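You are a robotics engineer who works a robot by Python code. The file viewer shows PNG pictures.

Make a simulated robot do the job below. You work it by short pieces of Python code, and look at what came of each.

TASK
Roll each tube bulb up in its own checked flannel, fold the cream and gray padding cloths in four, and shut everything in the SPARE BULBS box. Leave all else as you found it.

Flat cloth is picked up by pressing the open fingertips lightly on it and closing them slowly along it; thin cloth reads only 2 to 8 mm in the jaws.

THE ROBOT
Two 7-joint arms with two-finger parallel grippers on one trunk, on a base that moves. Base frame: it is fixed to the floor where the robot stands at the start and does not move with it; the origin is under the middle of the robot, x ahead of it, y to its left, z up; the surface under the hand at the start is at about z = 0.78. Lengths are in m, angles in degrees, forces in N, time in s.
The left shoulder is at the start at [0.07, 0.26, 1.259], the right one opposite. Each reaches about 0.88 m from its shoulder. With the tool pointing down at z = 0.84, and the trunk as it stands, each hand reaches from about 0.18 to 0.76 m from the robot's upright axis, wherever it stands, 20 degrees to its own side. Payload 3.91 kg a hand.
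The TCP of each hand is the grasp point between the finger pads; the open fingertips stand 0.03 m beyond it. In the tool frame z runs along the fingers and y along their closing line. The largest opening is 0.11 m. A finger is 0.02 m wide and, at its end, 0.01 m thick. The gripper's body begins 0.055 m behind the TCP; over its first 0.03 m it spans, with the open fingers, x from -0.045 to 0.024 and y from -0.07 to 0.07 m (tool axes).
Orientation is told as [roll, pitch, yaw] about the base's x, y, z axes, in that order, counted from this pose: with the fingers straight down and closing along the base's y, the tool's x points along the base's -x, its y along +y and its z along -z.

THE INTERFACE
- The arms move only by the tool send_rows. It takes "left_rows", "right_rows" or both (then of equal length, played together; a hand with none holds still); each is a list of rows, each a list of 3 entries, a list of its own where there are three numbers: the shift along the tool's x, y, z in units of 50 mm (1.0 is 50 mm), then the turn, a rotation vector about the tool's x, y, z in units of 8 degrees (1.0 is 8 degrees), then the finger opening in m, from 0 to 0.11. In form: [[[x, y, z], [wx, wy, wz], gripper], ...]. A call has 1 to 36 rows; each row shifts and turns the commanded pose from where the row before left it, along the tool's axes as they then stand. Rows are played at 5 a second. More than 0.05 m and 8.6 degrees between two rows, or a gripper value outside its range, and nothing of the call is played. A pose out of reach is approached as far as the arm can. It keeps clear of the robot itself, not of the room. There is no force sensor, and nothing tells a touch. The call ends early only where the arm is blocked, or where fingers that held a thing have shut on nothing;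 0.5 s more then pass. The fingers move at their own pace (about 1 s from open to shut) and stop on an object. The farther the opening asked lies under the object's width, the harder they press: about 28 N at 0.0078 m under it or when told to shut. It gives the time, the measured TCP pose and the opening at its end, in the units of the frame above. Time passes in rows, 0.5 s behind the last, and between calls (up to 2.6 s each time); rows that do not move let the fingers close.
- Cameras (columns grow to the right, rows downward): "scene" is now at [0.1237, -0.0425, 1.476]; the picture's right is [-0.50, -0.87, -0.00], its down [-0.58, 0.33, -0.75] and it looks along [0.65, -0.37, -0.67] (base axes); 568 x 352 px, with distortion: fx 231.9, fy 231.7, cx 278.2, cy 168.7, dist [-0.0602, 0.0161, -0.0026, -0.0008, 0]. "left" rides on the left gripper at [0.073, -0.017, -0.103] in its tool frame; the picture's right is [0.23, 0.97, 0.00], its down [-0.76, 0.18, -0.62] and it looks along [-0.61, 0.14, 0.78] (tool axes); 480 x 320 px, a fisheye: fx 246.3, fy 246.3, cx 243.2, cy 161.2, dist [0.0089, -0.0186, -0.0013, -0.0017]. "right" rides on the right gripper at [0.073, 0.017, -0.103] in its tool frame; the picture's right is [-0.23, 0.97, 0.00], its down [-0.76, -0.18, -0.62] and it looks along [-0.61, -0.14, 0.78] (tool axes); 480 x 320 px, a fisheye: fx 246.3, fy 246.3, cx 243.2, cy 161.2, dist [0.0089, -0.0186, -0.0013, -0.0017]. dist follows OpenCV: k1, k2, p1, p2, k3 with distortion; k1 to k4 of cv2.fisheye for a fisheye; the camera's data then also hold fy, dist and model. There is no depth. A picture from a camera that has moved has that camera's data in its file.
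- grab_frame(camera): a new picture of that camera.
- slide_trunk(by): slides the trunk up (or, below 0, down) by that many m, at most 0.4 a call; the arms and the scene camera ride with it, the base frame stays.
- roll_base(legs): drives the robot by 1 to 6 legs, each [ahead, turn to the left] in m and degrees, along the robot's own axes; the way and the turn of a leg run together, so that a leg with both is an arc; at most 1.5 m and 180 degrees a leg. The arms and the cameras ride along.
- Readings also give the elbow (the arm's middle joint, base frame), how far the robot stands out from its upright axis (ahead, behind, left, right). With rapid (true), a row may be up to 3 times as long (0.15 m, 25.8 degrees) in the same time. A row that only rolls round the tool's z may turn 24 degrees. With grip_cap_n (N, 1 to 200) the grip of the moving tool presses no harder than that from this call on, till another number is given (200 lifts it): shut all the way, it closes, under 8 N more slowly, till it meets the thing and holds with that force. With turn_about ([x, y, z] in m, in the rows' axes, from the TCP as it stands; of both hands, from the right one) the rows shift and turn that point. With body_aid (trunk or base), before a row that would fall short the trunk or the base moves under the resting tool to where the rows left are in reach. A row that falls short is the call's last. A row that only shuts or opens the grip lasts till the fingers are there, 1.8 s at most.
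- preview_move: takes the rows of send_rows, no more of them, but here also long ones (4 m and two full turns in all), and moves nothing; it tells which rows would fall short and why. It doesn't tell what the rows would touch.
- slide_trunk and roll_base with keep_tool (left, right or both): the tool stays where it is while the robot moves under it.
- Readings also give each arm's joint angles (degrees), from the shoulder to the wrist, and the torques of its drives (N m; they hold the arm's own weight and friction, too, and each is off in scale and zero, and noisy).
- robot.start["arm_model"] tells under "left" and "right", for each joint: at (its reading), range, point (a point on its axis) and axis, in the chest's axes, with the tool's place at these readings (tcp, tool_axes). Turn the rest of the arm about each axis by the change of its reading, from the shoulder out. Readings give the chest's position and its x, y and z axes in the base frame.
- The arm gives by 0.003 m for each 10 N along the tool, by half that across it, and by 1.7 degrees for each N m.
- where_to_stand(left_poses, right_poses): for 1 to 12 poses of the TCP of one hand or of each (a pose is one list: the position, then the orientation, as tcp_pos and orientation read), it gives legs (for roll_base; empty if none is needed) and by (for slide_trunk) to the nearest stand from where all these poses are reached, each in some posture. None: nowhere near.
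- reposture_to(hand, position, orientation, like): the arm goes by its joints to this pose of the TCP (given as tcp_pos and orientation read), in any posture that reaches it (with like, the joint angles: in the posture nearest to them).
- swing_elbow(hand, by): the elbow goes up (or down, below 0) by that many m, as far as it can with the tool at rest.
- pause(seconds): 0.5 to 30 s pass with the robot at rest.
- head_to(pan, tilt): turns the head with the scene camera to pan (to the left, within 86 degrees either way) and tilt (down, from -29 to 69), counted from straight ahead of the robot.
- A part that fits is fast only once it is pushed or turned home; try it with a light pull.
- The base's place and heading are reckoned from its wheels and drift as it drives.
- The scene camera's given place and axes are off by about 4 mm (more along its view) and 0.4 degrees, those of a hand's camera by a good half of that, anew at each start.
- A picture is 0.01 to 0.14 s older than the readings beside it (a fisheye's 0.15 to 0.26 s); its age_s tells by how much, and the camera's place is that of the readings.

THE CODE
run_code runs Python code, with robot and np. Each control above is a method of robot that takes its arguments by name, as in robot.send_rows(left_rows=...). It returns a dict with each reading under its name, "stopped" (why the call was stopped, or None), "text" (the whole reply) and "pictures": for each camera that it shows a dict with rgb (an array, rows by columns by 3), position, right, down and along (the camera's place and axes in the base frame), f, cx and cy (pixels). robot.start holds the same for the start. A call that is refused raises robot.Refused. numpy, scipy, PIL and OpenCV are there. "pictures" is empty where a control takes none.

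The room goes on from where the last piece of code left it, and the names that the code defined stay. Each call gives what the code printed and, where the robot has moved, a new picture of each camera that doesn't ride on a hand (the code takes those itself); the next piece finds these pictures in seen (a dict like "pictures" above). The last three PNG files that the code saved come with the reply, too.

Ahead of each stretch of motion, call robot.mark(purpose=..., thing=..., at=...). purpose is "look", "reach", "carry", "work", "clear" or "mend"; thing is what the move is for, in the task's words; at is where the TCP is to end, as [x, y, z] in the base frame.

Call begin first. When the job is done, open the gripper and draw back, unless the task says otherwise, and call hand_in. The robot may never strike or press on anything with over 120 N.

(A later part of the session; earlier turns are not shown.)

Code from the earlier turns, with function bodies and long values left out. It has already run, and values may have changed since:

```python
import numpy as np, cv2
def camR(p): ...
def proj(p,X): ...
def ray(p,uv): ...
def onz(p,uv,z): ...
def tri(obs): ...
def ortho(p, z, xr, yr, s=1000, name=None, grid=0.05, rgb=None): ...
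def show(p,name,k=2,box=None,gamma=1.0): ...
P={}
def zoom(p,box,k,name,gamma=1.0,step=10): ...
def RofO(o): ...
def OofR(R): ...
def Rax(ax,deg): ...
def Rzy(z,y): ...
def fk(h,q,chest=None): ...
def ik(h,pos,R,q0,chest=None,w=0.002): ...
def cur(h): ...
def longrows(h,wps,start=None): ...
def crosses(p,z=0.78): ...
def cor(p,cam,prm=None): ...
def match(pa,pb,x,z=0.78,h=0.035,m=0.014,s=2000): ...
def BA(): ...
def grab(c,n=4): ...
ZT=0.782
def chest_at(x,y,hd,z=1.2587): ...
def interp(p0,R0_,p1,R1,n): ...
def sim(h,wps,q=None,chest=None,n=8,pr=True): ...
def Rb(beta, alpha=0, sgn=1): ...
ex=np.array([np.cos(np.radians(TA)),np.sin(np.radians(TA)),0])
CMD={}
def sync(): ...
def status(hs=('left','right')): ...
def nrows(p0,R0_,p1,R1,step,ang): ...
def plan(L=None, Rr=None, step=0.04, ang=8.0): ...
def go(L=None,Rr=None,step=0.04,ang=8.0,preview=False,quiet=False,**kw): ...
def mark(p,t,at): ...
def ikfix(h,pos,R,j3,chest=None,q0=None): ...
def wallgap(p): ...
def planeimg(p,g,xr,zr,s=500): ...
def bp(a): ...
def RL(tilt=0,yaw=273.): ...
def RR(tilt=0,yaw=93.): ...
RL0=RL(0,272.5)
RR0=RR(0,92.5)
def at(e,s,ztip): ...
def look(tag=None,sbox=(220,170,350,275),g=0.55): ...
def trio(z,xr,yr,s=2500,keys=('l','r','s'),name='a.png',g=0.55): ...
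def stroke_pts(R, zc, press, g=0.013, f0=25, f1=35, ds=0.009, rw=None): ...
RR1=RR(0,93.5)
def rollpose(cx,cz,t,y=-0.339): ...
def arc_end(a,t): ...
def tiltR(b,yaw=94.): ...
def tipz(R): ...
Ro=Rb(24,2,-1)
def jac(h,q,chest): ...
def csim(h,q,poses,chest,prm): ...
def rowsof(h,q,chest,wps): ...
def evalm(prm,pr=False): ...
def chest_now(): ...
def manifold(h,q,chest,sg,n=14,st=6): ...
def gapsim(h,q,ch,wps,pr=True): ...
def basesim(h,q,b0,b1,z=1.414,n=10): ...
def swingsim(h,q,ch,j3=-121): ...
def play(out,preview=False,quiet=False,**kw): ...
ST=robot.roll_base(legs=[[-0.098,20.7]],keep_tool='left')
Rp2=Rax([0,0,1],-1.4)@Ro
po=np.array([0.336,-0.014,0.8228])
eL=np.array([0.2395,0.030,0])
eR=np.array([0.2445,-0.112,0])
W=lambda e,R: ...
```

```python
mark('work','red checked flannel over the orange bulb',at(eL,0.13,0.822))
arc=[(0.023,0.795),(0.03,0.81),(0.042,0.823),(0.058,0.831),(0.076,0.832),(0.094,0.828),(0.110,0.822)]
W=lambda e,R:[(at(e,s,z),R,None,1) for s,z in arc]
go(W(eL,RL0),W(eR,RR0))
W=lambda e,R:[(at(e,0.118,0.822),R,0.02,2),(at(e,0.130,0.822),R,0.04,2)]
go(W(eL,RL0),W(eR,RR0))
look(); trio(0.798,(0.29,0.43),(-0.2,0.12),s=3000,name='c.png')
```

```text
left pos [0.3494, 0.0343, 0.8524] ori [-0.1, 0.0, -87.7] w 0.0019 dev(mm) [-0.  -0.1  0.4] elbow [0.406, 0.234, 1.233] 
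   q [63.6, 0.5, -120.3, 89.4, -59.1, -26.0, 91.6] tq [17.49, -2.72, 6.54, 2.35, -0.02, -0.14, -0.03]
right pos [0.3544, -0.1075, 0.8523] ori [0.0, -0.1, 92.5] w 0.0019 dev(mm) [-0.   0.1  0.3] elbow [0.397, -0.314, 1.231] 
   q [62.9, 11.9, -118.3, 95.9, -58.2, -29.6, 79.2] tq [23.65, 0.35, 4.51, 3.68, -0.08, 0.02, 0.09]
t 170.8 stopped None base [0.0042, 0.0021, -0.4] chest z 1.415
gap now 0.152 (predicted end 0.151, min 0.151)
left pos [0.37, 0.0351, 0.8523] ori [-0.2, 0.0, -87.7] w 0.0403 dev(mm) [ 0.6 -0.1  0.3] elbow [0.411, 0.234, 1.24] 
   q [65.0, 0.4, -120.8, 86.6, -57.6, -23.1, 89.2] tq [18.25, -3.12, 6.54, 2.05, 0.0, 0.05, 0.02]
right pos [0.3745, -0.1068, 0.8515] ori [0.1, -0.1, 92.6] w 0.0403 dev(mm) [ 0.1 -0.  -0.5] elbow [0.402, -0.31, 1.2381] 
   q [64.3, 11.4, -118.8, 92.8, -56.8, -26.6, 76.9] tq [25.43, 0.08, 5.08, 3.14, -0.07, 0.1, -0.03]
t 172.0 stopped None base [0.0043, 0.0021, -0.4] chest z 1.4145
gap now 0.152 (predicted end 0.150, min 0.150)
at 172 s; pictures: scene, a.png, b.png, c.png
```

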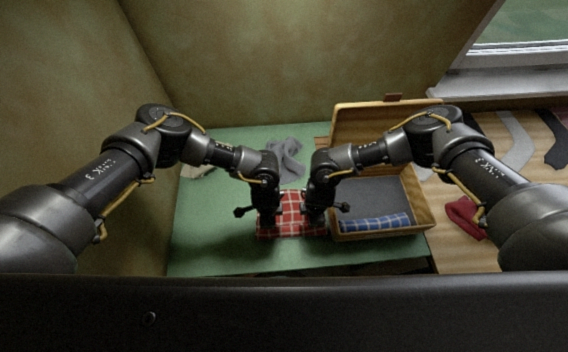

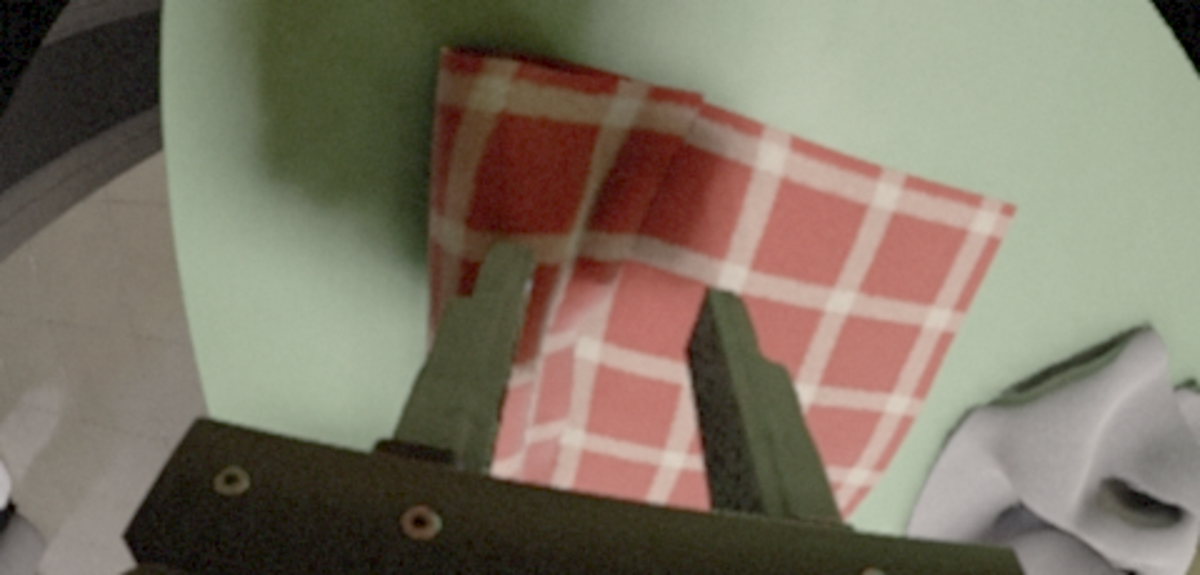

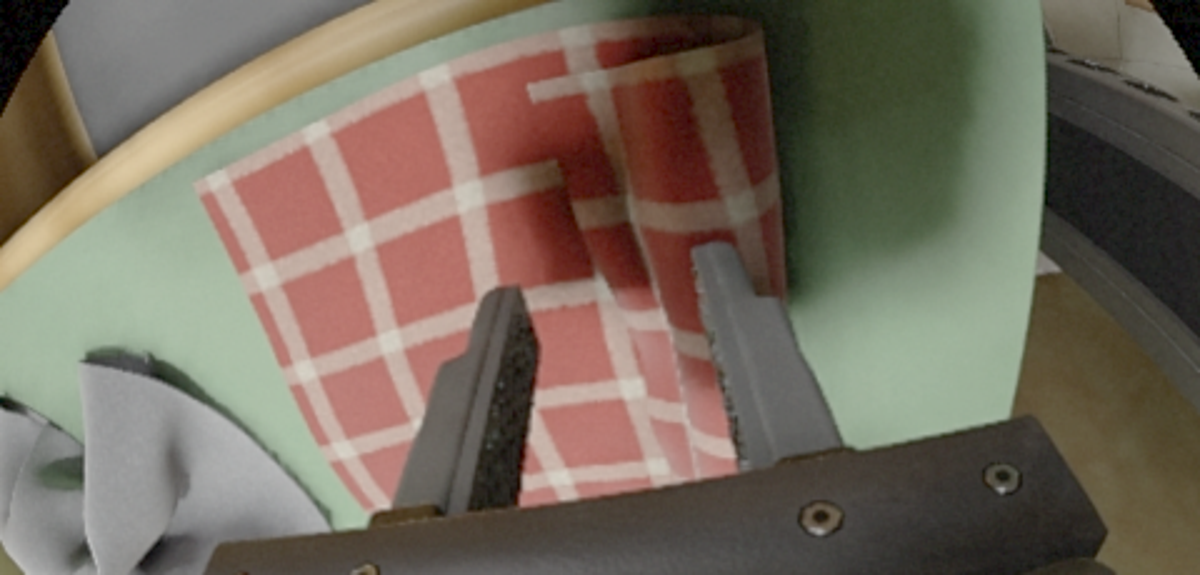

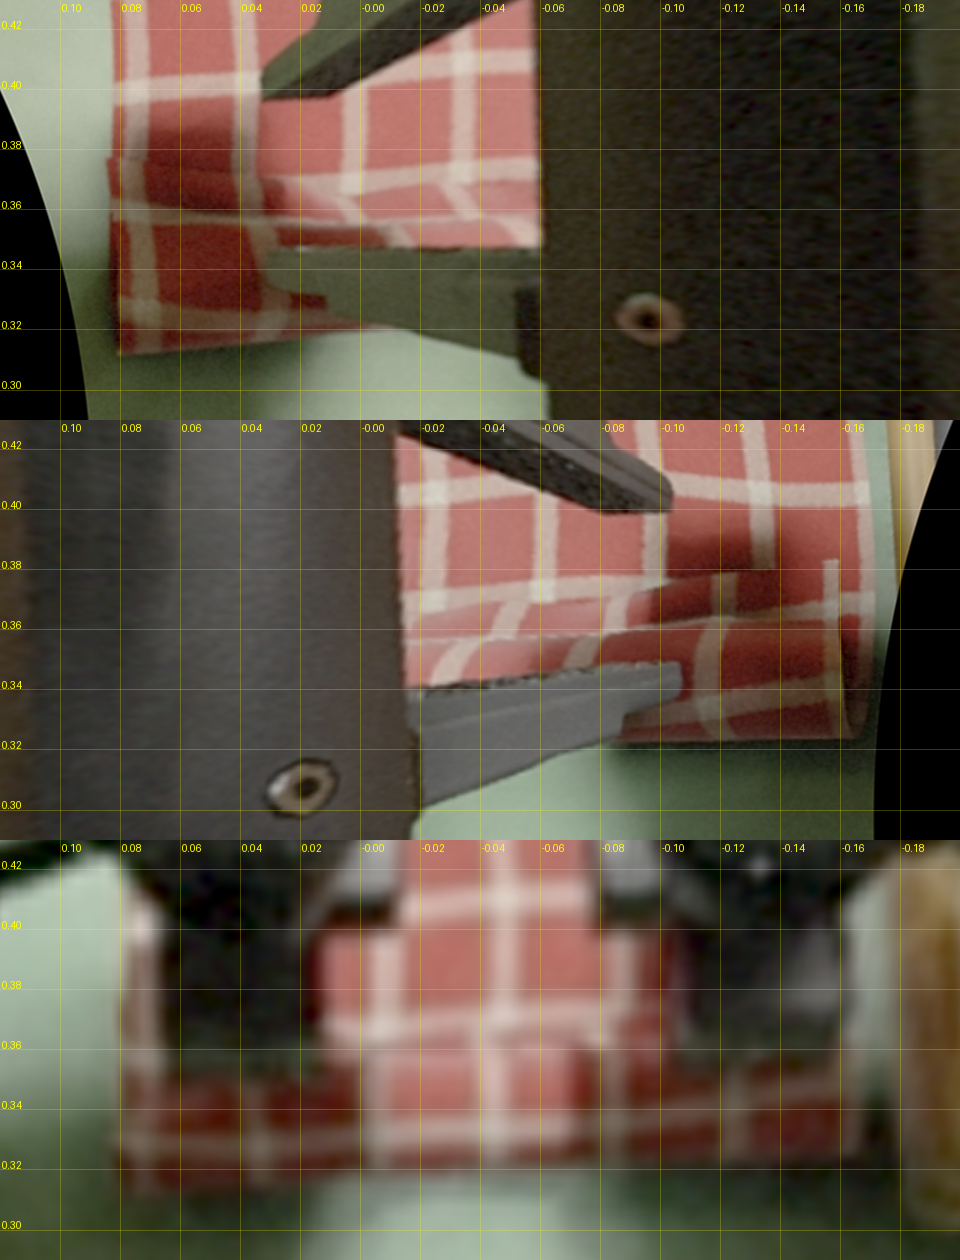

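```python
u=np.array([np.cos(np.radians(2.5)),np.sin(np.radians(2.5)),0])
S=stroke_pts(0.017,0.7965,0.002,g=0.0125,f0=50,f1=10,ds=0.008,rw=0.0185)
c=np.array([0.341,-0.048,0])
mark('work','roll the orange bulb in the red flannel',at(c,S[-1,0],S[-1,1]))
go([((0.365,0.05,0.875),RL0,0.04,1),((0.33,0.088,0.90),RL0,0.04,2),None],[((0.368,-0.10,0.868),RR0,0.03,1),(at(c,S[0,0]-0.006,0.835),RR0,0.0125,2),(at(c,S[0,0]-0.005,S[0,1]),RR0,0.0125,2)],quiet=True)
go(None,[(at(c,s,z),RR0,None,1) for s,z,a in S])
go(None,[(at(c,S[-1,0],0.828),RR0,None,1),(at(c,0.02,0.84),RR0,None,2)],quiet=True)
look(); trio(0.80,(0.34,0.52),(-0.2,0.12),s=2500,name='c.png')
```

```text
right pos [0.416, -0.0447, 0.8436] ori [0.1, 0.2, 92.5] w 0.0122 dev(mm) [1.1 0.1 2.4] elbow [0.404, -0.243, 1.234] 
   q [63.8, 1.3, -116.9, 76.5, -57.8, -19.4, 73.0] tq [23.78, -0.8, 3.91, 1.68, -0.24, 0.09, 0.04]
t 177.2 stopped None base [0.0043, 0.0021, -0.4] chest z 1.4143
at 178 s; pictures: scene, a.png, b.png, c.png
```

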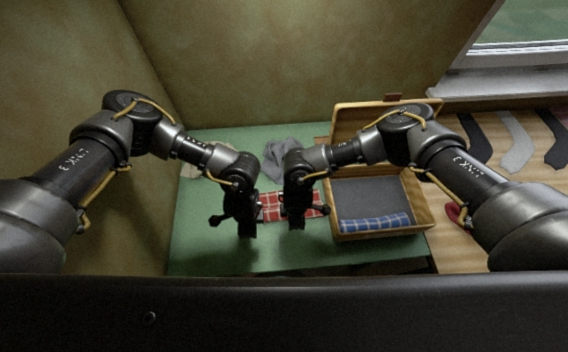

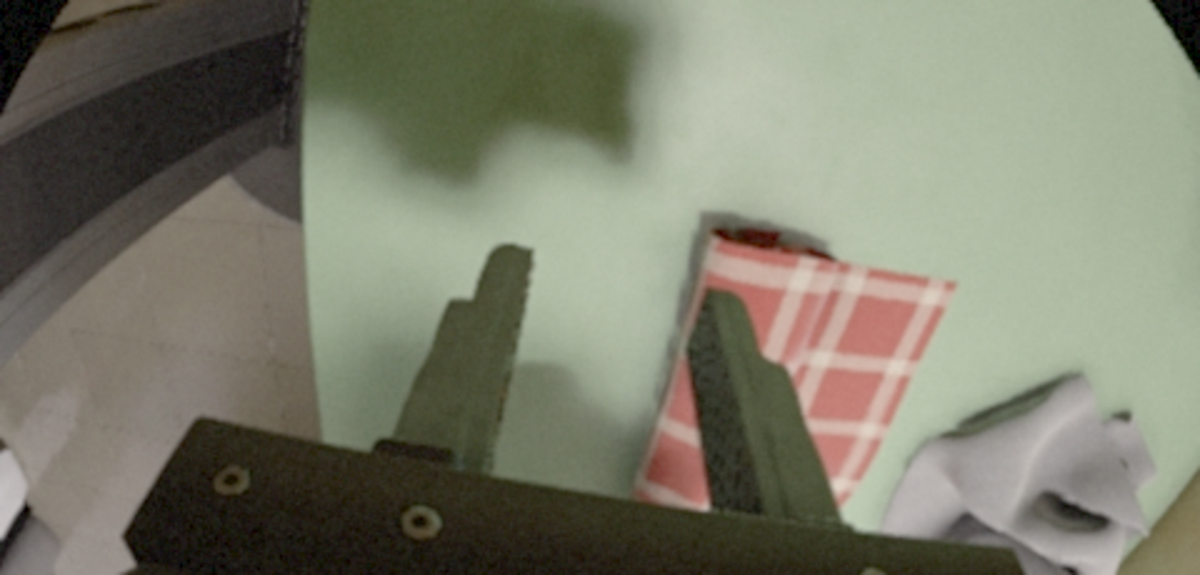

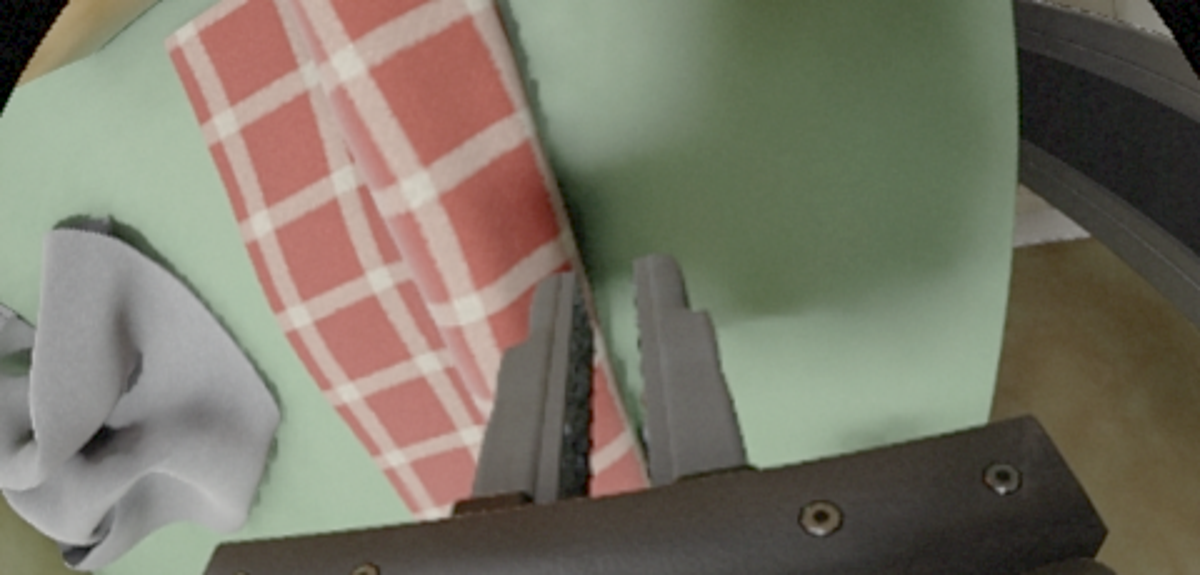

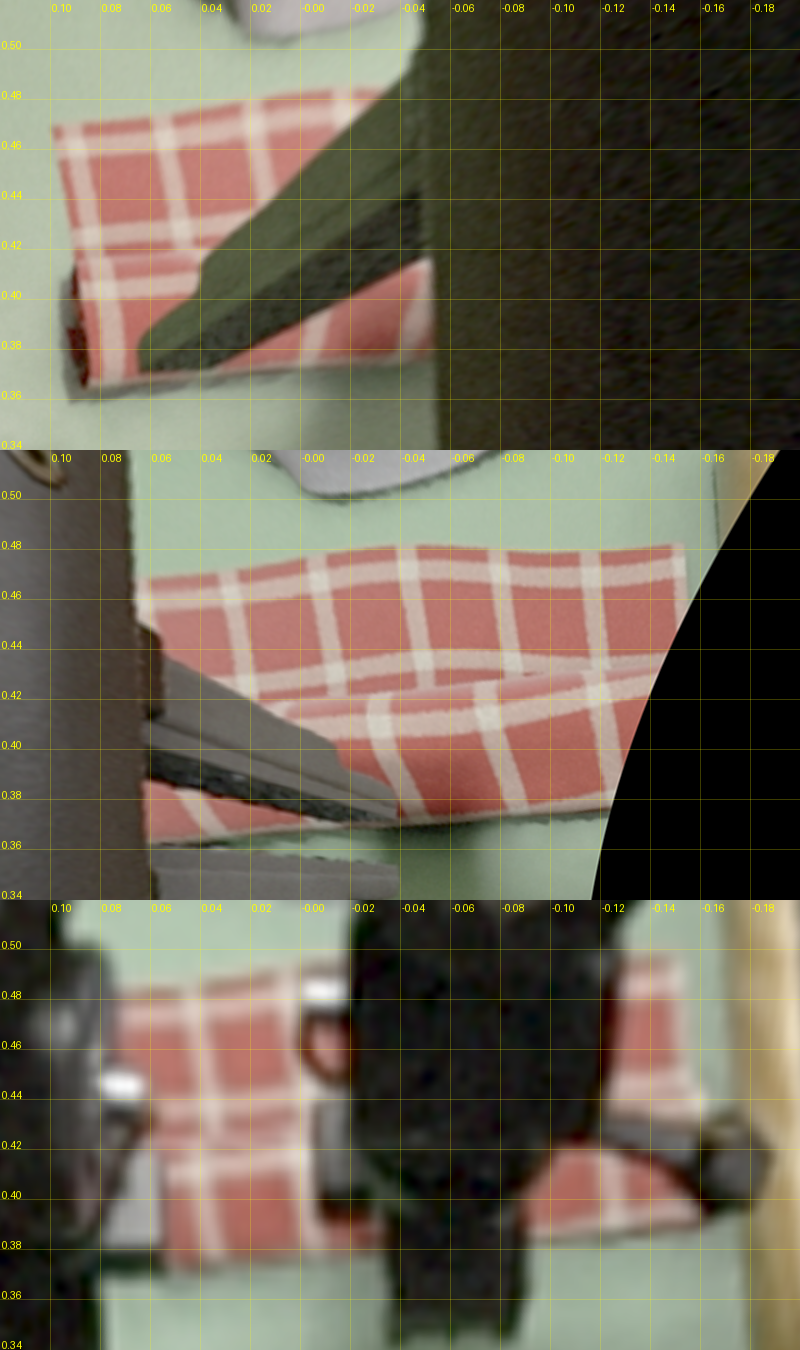

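```python
u=np.array([np.cos(np.radians(3.5)),np.sin(np.radians(3.5)),0])
S=stroke_pts(0.0175,0.7968,0.002,g=0.0125,f0=50,f1=12,ds=0.009,rw=0.0195)
c=np.array([0.398,-0.045,0])
mark('work','roll the orange bulb in the red flannel',at(c,S[-1,0],S[-1,1]))
go(None,[(at(c,S[0,0]-0.008,0.822),RR1,None,1),(at(c,S[0,0]-0.007,S[0,1]),RR1,None,2)]+[(at(c,s,z),RR1,None,1) for s,z,a in S]+[(at(c,S[-1,0],0.83),RR1,None,1),(at(c,0.015,0.84),RR1,None,2)])
look(); trio(0.80,(0.38,0.54),(-0.2,0.12),s=2500,name='c.png')
```

```text
right pos [0.4136, -0.0449, 0.8702] ori [-0.1, 0.3, 93.4] w 0.0122 dev(mm) [ 0.6 -0.8  0.2] elbow [0.413, -0.249, 1.251] 
   q [66.6, 2.2, -115.9, 82.4, -60.8, -19.9, 76.6] tq [26.09, -1.15, 5.59, 2.16, -0.21, 0.2, -0.09]
t 182.8 stopped None base [0.0043, 0.0021, -0.4] chest z 1.4139
at 183 s; pictures: scene, a.png, b.png, c.png
```

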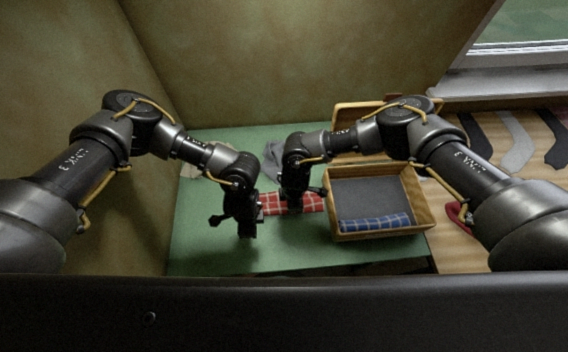

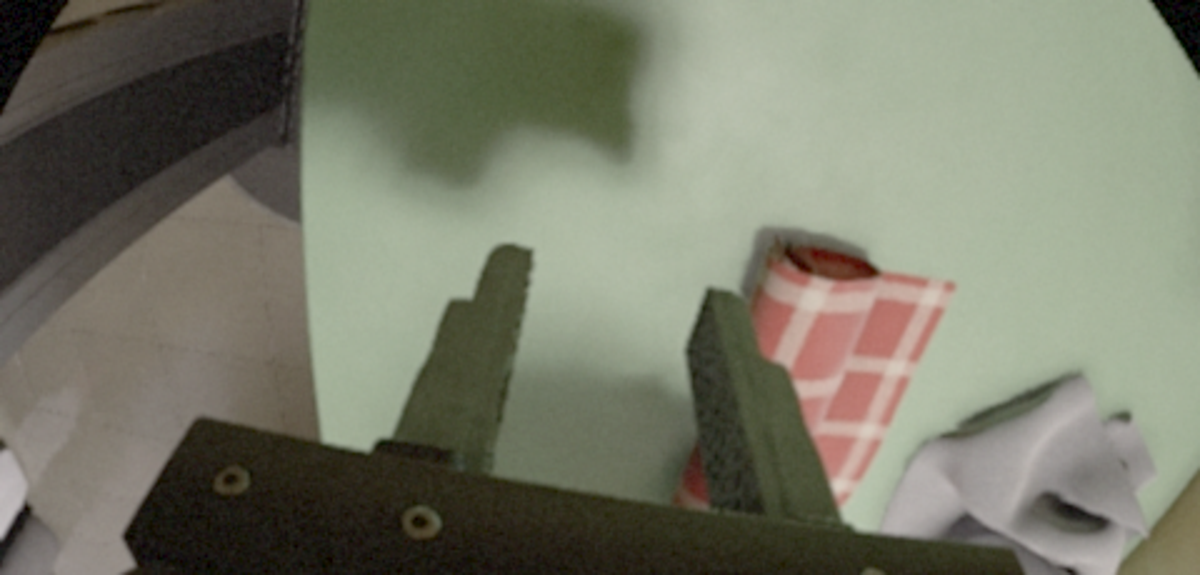

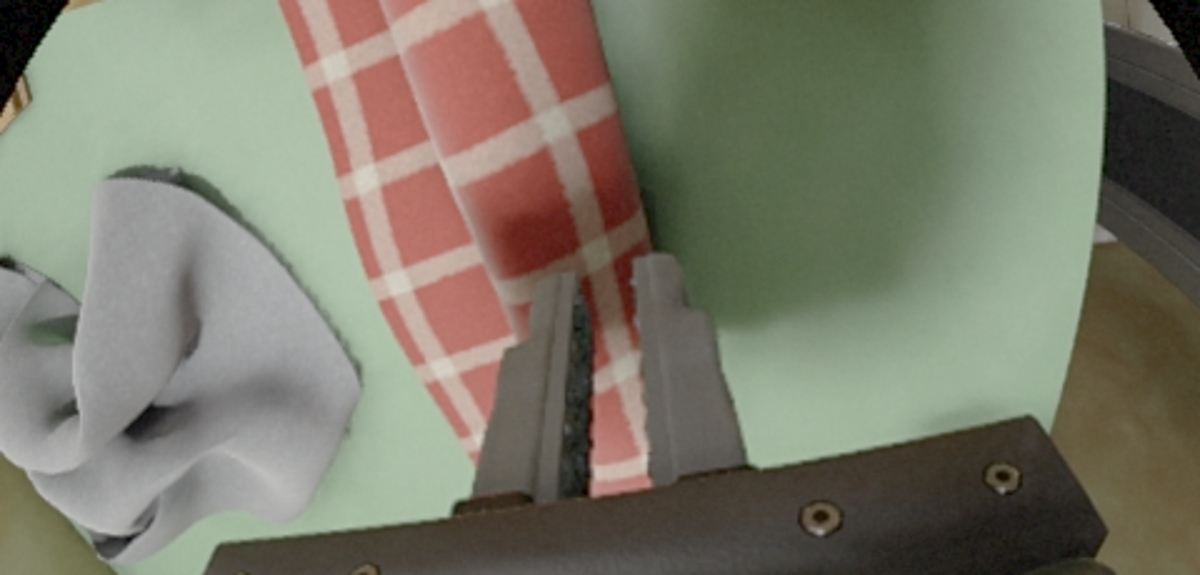

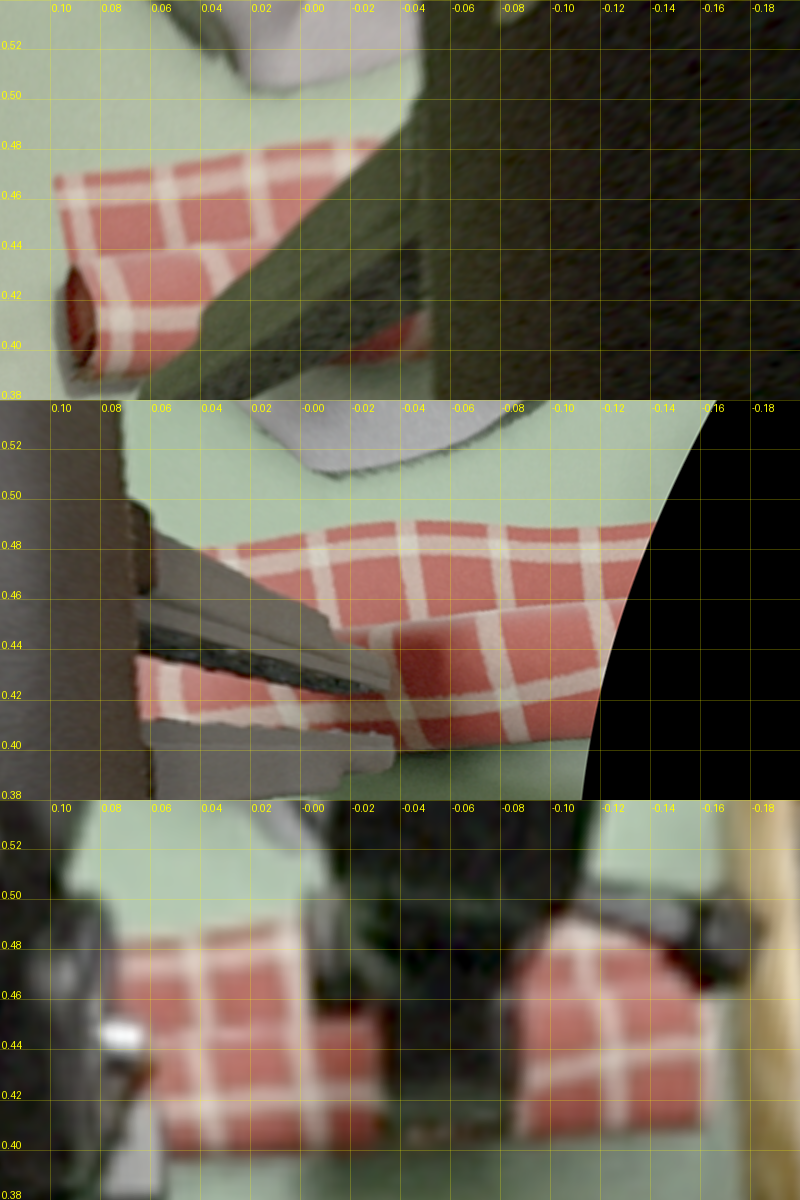

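```python
S=stroke_pts(0.018,0.7968,0.002,g=0.0125,f0=50,f1=14,ds=0.009,rw=0.022)
c=np.array([0.427,-0.043,0])
mark('work','roll the orange bulb in the red flannel',at(c,S[-1,0],S[-1,1]))
go(None,[(at(c,S[0,0]-0.008,0.83),RR1,None,1),(at(c,S[0,0]-0.008,S[0,1]),RR1,None,2)]+[(at(c,s,z),RR1,None,1) for s,z,a in S]+[(at(c,S[-1,0],0.83),RR1,None,1),(at(c,0.055,0.845),RR1,0.04,1)])
look(); trio(0.80,(0.42,0.56),(-0.2,0.12),s=2500,name='c.png')
```

```text
right pos [0.4818, -0.0392, 0.8749] ori [-0.1, 0.1, 93.5] w 0.0403 dev(mm) [-0.1  0.4 -0.1] elbow [0.416, -0.229, 1.262] 
   q [68.1, -0.8, -114.3, 66.9, -59.8, -11.4, 65.5] tq [28.24, -1.31, 5.32, 1.12, -0.23, 0.14, 0.02]
t 188.0 stopped None base [0.0043, 0.0021, -0.4] chest z 1.4146
at 188 s; pictures: scene, a.png, b.png, c.png
```

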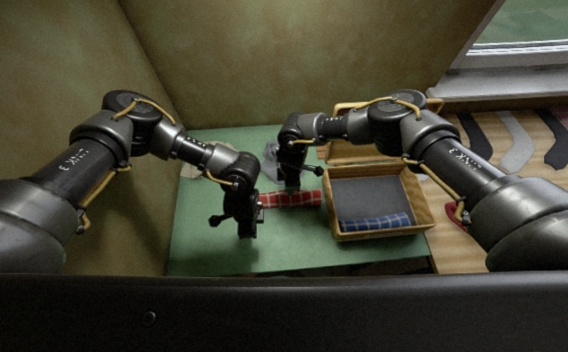

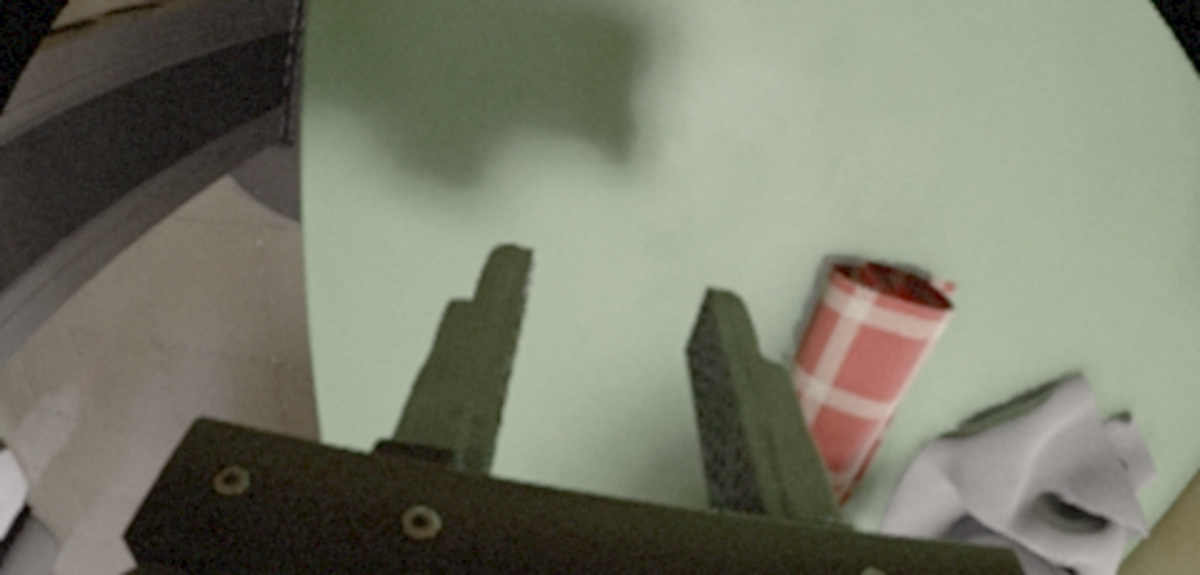

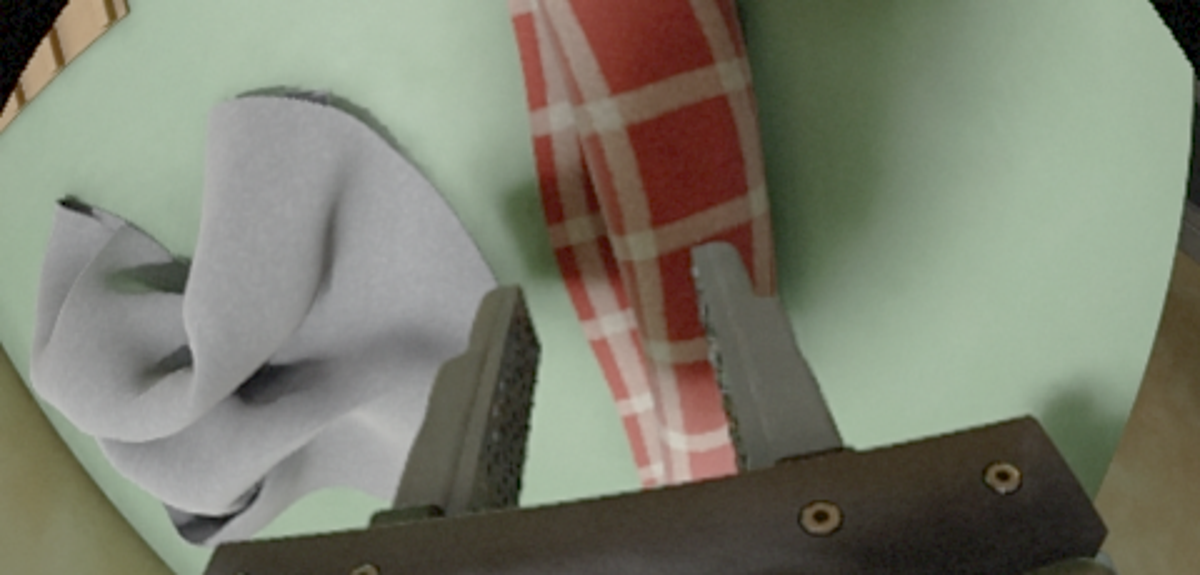

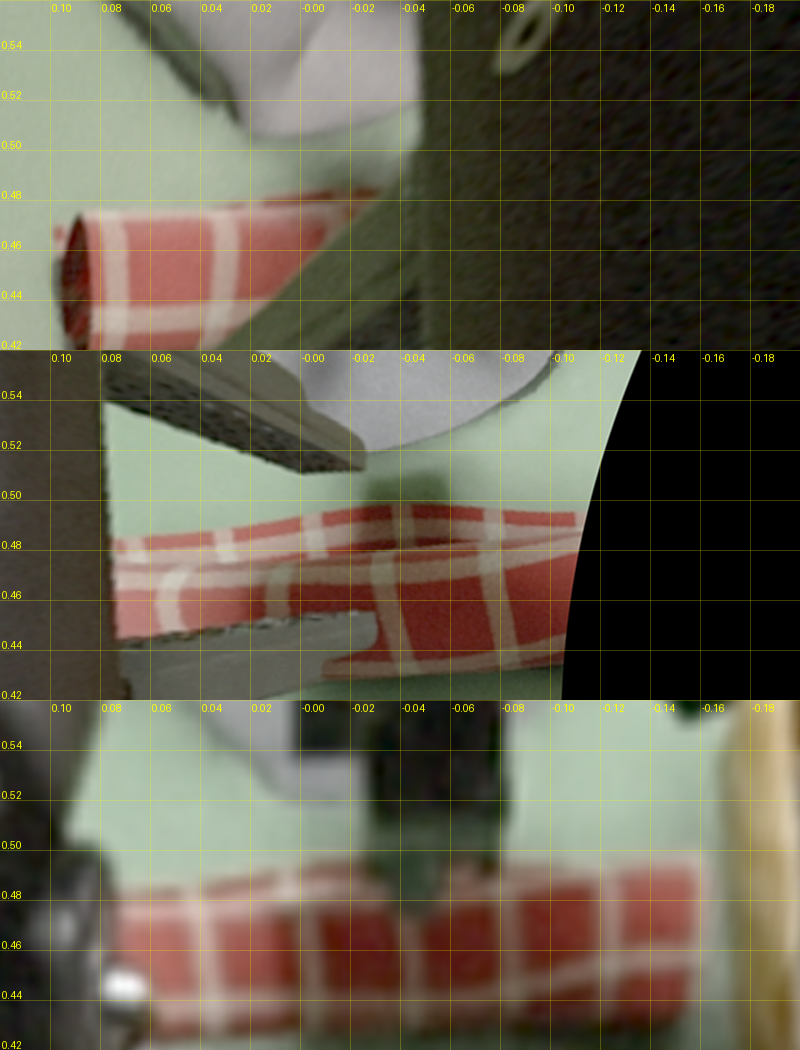

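```python
S=stroke_pts(0.018,0.7968,0.002,g=0.0125,f0=50,f1=10,ds=0.009,rw=0.019)
c=np.array([0.456,-0.043,0])
mark('work','roll the orange bulb in the red flannel',at(c,S[-1,0],S[-1,1]))
go(None,[(at(c,S[0,0]-0.008,0.83),RR1,0.0125,2),(at(c,S[0,0]-0.008,S[0,1]),RR1,None,2)]+[(at(c,s,z),RR1,None,1) for s,z,a in S]+[(at(c,S[-1,0],0.83),RR1,None,1),(at(c,0.04,0.845),RR1,0.062,2)])
look(); trio(0.80,(0.42,0.56),(-0.2,0.12),s=2500,name='c.png')
```

```text
right pos [0.4951, -0.0412, 0.8754] ori [-0.2, 0.0, 93.5] w 0.0622 dev(mm) [-0.8 -0.6  0.4] elbow [0.417, -0.225, 1.264] 
   q [68.6, -1.4, -114.7, 63.9, -59.3, -9.5, 63.5] tq [29.66, -1.01, 5.06, 0.83, -0.2, 0.06, 0.02]
t 192.6 stopped None base [0.0043, 0.0021, -0.4] chest z 1.4136
at 193 s; pictures: scene, a.png, b.png, c.png
```

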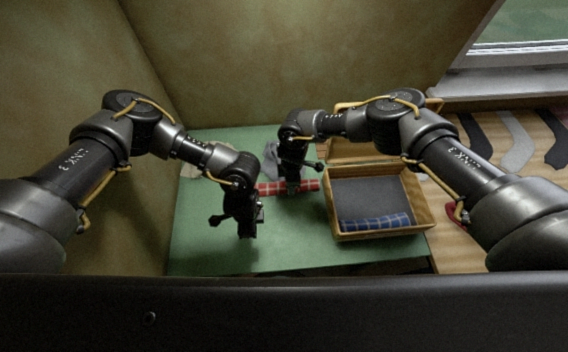

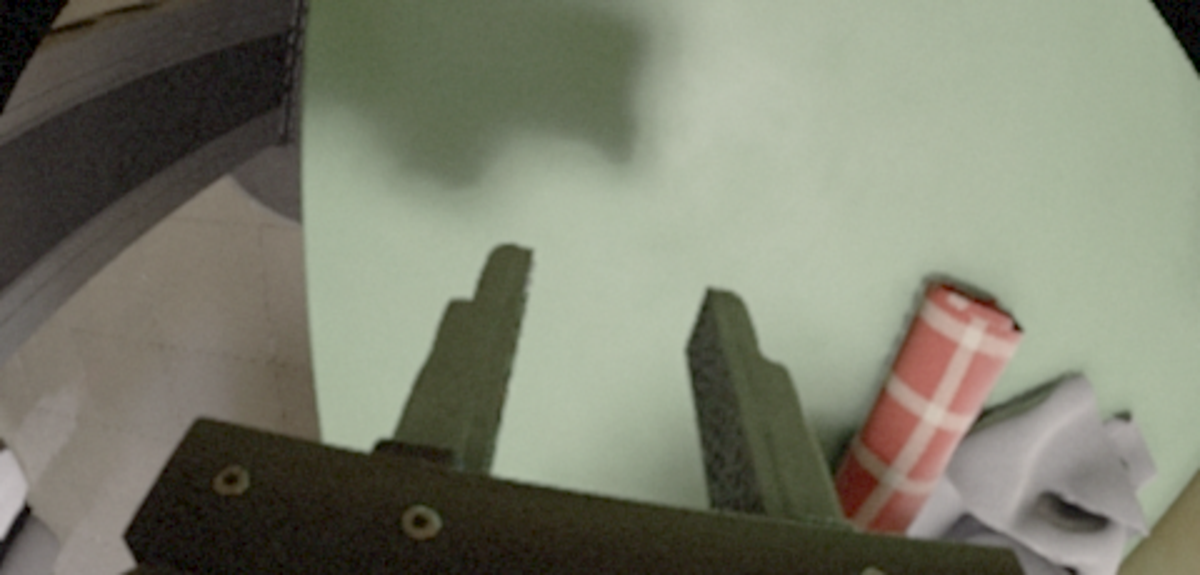

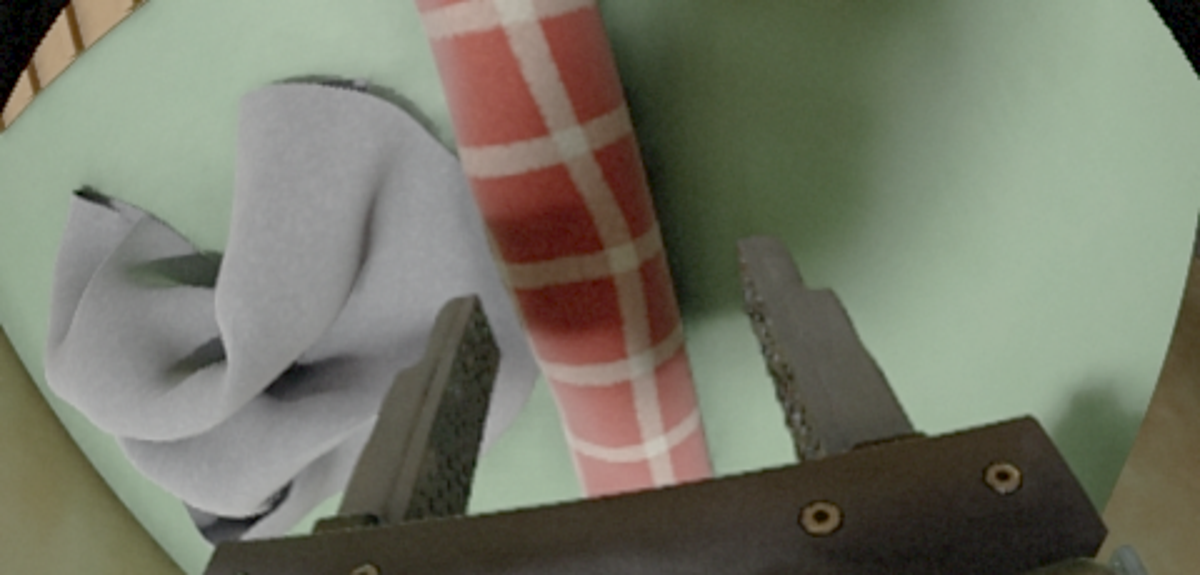

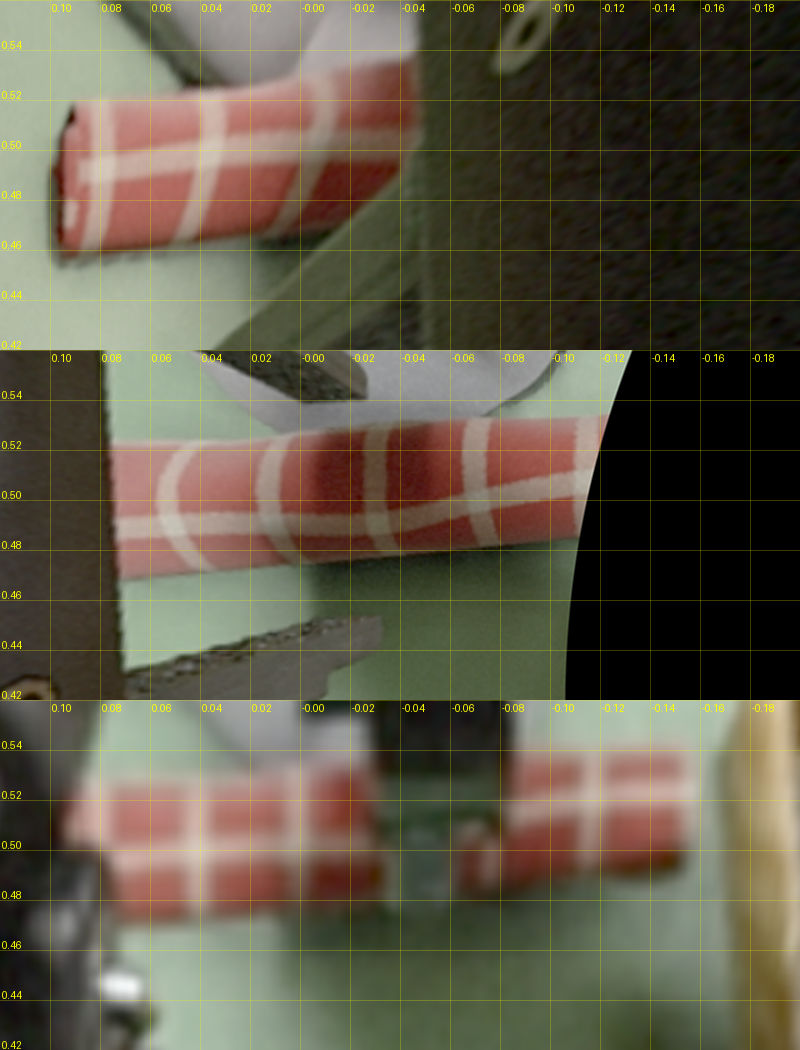

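```python
RG=RR(0,95.2); g=np.array([0.5045,-0.054,0.8185])
mark('reach','red roll with the orange bulb',g)
go(None,[(g+[0,0,0.04],RG,0.057,1),(g,RG,0.057,0.014)],quiet=True)
go(None,[(None,None,0.0,1)],grip_cap_n=9)
mark('carry','red roll with the orange bulb',(0.415,-0.357,0.83))
go(None,[(g+[-0.008,0,0.03],RG,None,0.015),(g+[-0.04,-0.0,0.10],RG,None,0.03)])
look()
```

```text
right pos [0.5038, -0.0536, 0.8182] ori [-0.2, 0.1, 95.3] w 0.0348 dev(mm) [-0.7  0.4 -0.3] elbow [0.396, -0.206, 1.227] 
   q [62.5, -4.5, -118.5, 49.0, -53.1, -5.4, 53.0] tq [27.86, -1.45, 3.56, 0.2, -0.09, 0.15, -0.07]
t 196.3 stopped None base [0.0043, 0.0021, -0.4] chest z 1.4136
right pos [0.4631, -0.0542, 0.9187] ori [-0.4, 0.1, 95.2] w 0.0348 dev(mm) [-1.4 -0.2  0.2] elbow [0.428, -0.261, 1.288] 
   q [72.4, 4.1, -112.0, 81.5, -64.4, -14.4, 71.9] tq [28.34, -0.46, 5.92, 1.42, -0.22, 0.13, -0.09]
t 197.9 stopped None base [0.0043, 0.0021, -0.4] chest z 1.4141
at 198 s; pictures: scene, a.png, b.png, c.png
```

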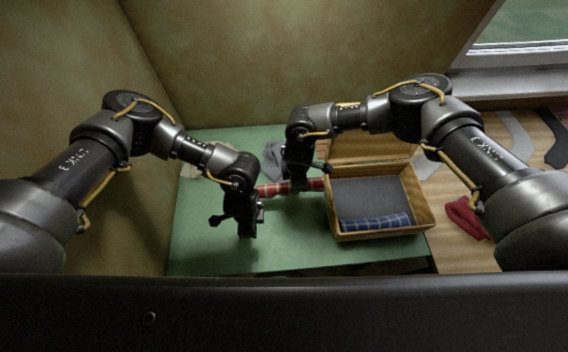

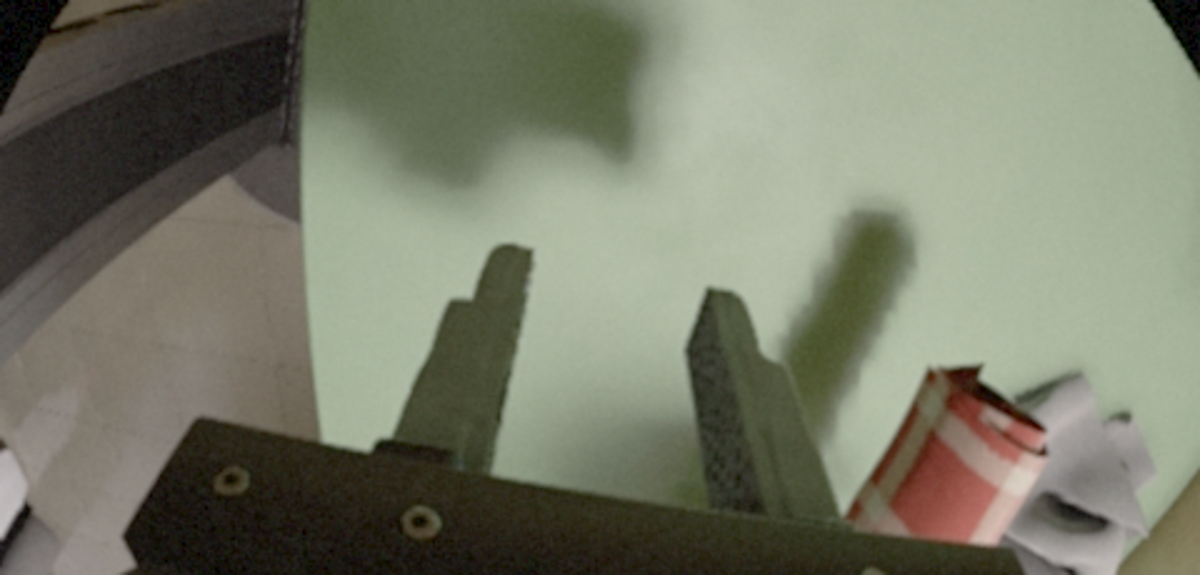

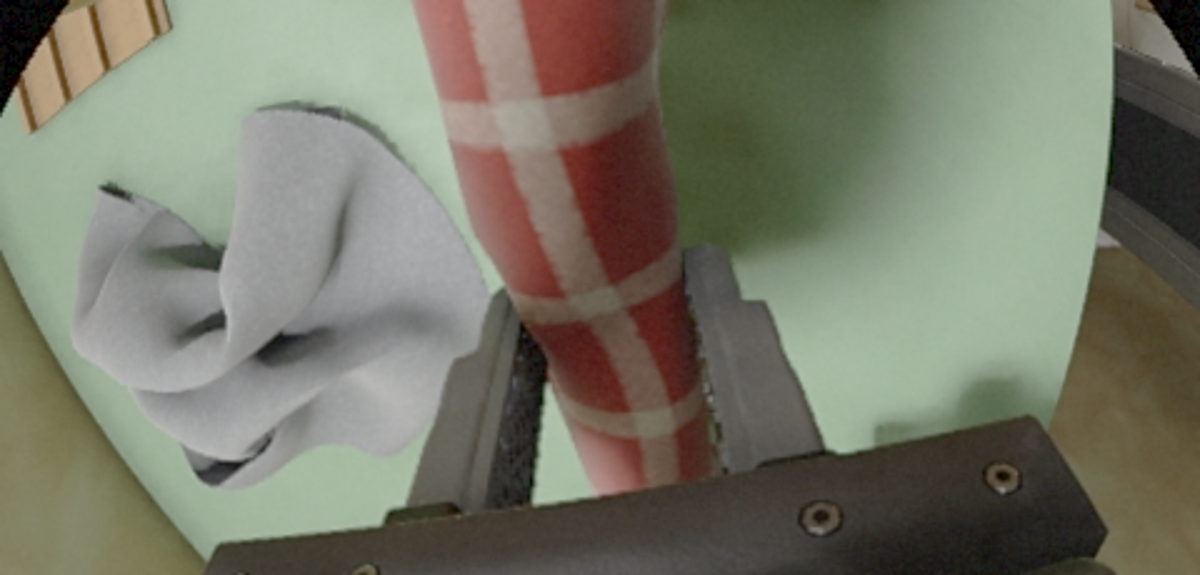

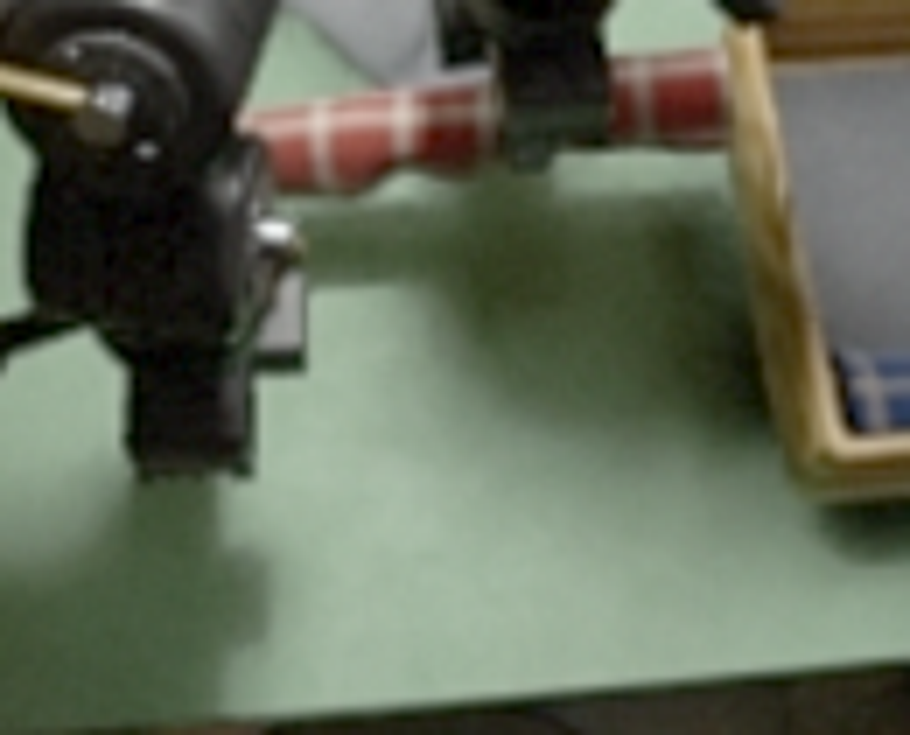

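```python
v=ray(P['l'],(394,163))[0]; o=P['l']['position']; print('left end',o+v*(0.097-o[1])/v[1])
RG=RR(0,93.8)
go(None,[((0.455,-0.08,0.97),RG,None,0.03),((0.45,-0.357,0.975),RG,None,0.04)])
look(sbox=(300,140,450,260))
trio(0.808,(0.30,0.56),(-0.54,-0.14),s=2200,keys='rs',name='a.png')
```

```text
left end [0.428 0.097 0.891]
right pos [0.4493, -0.3572, 0.9751] ori [0.0, 0.1, 94.0] w 0.0348 dev(mm) [-0.7 -0.2  0.1] elbow [0.337, -0.524, 1.362] 
   q [81.8, 47.8, -116.0, 103.4, -59.8, -12.5, 48.9] tq [24.8, 2.13, 5.78, 1.43, -0.07, 0.11, -0.03]
t 201.3 stopped None base [0.0042, 0.0021, -0.4] chest z 1.4145
at 201 s; pictures: scene, b.png, c.png, a.png
```

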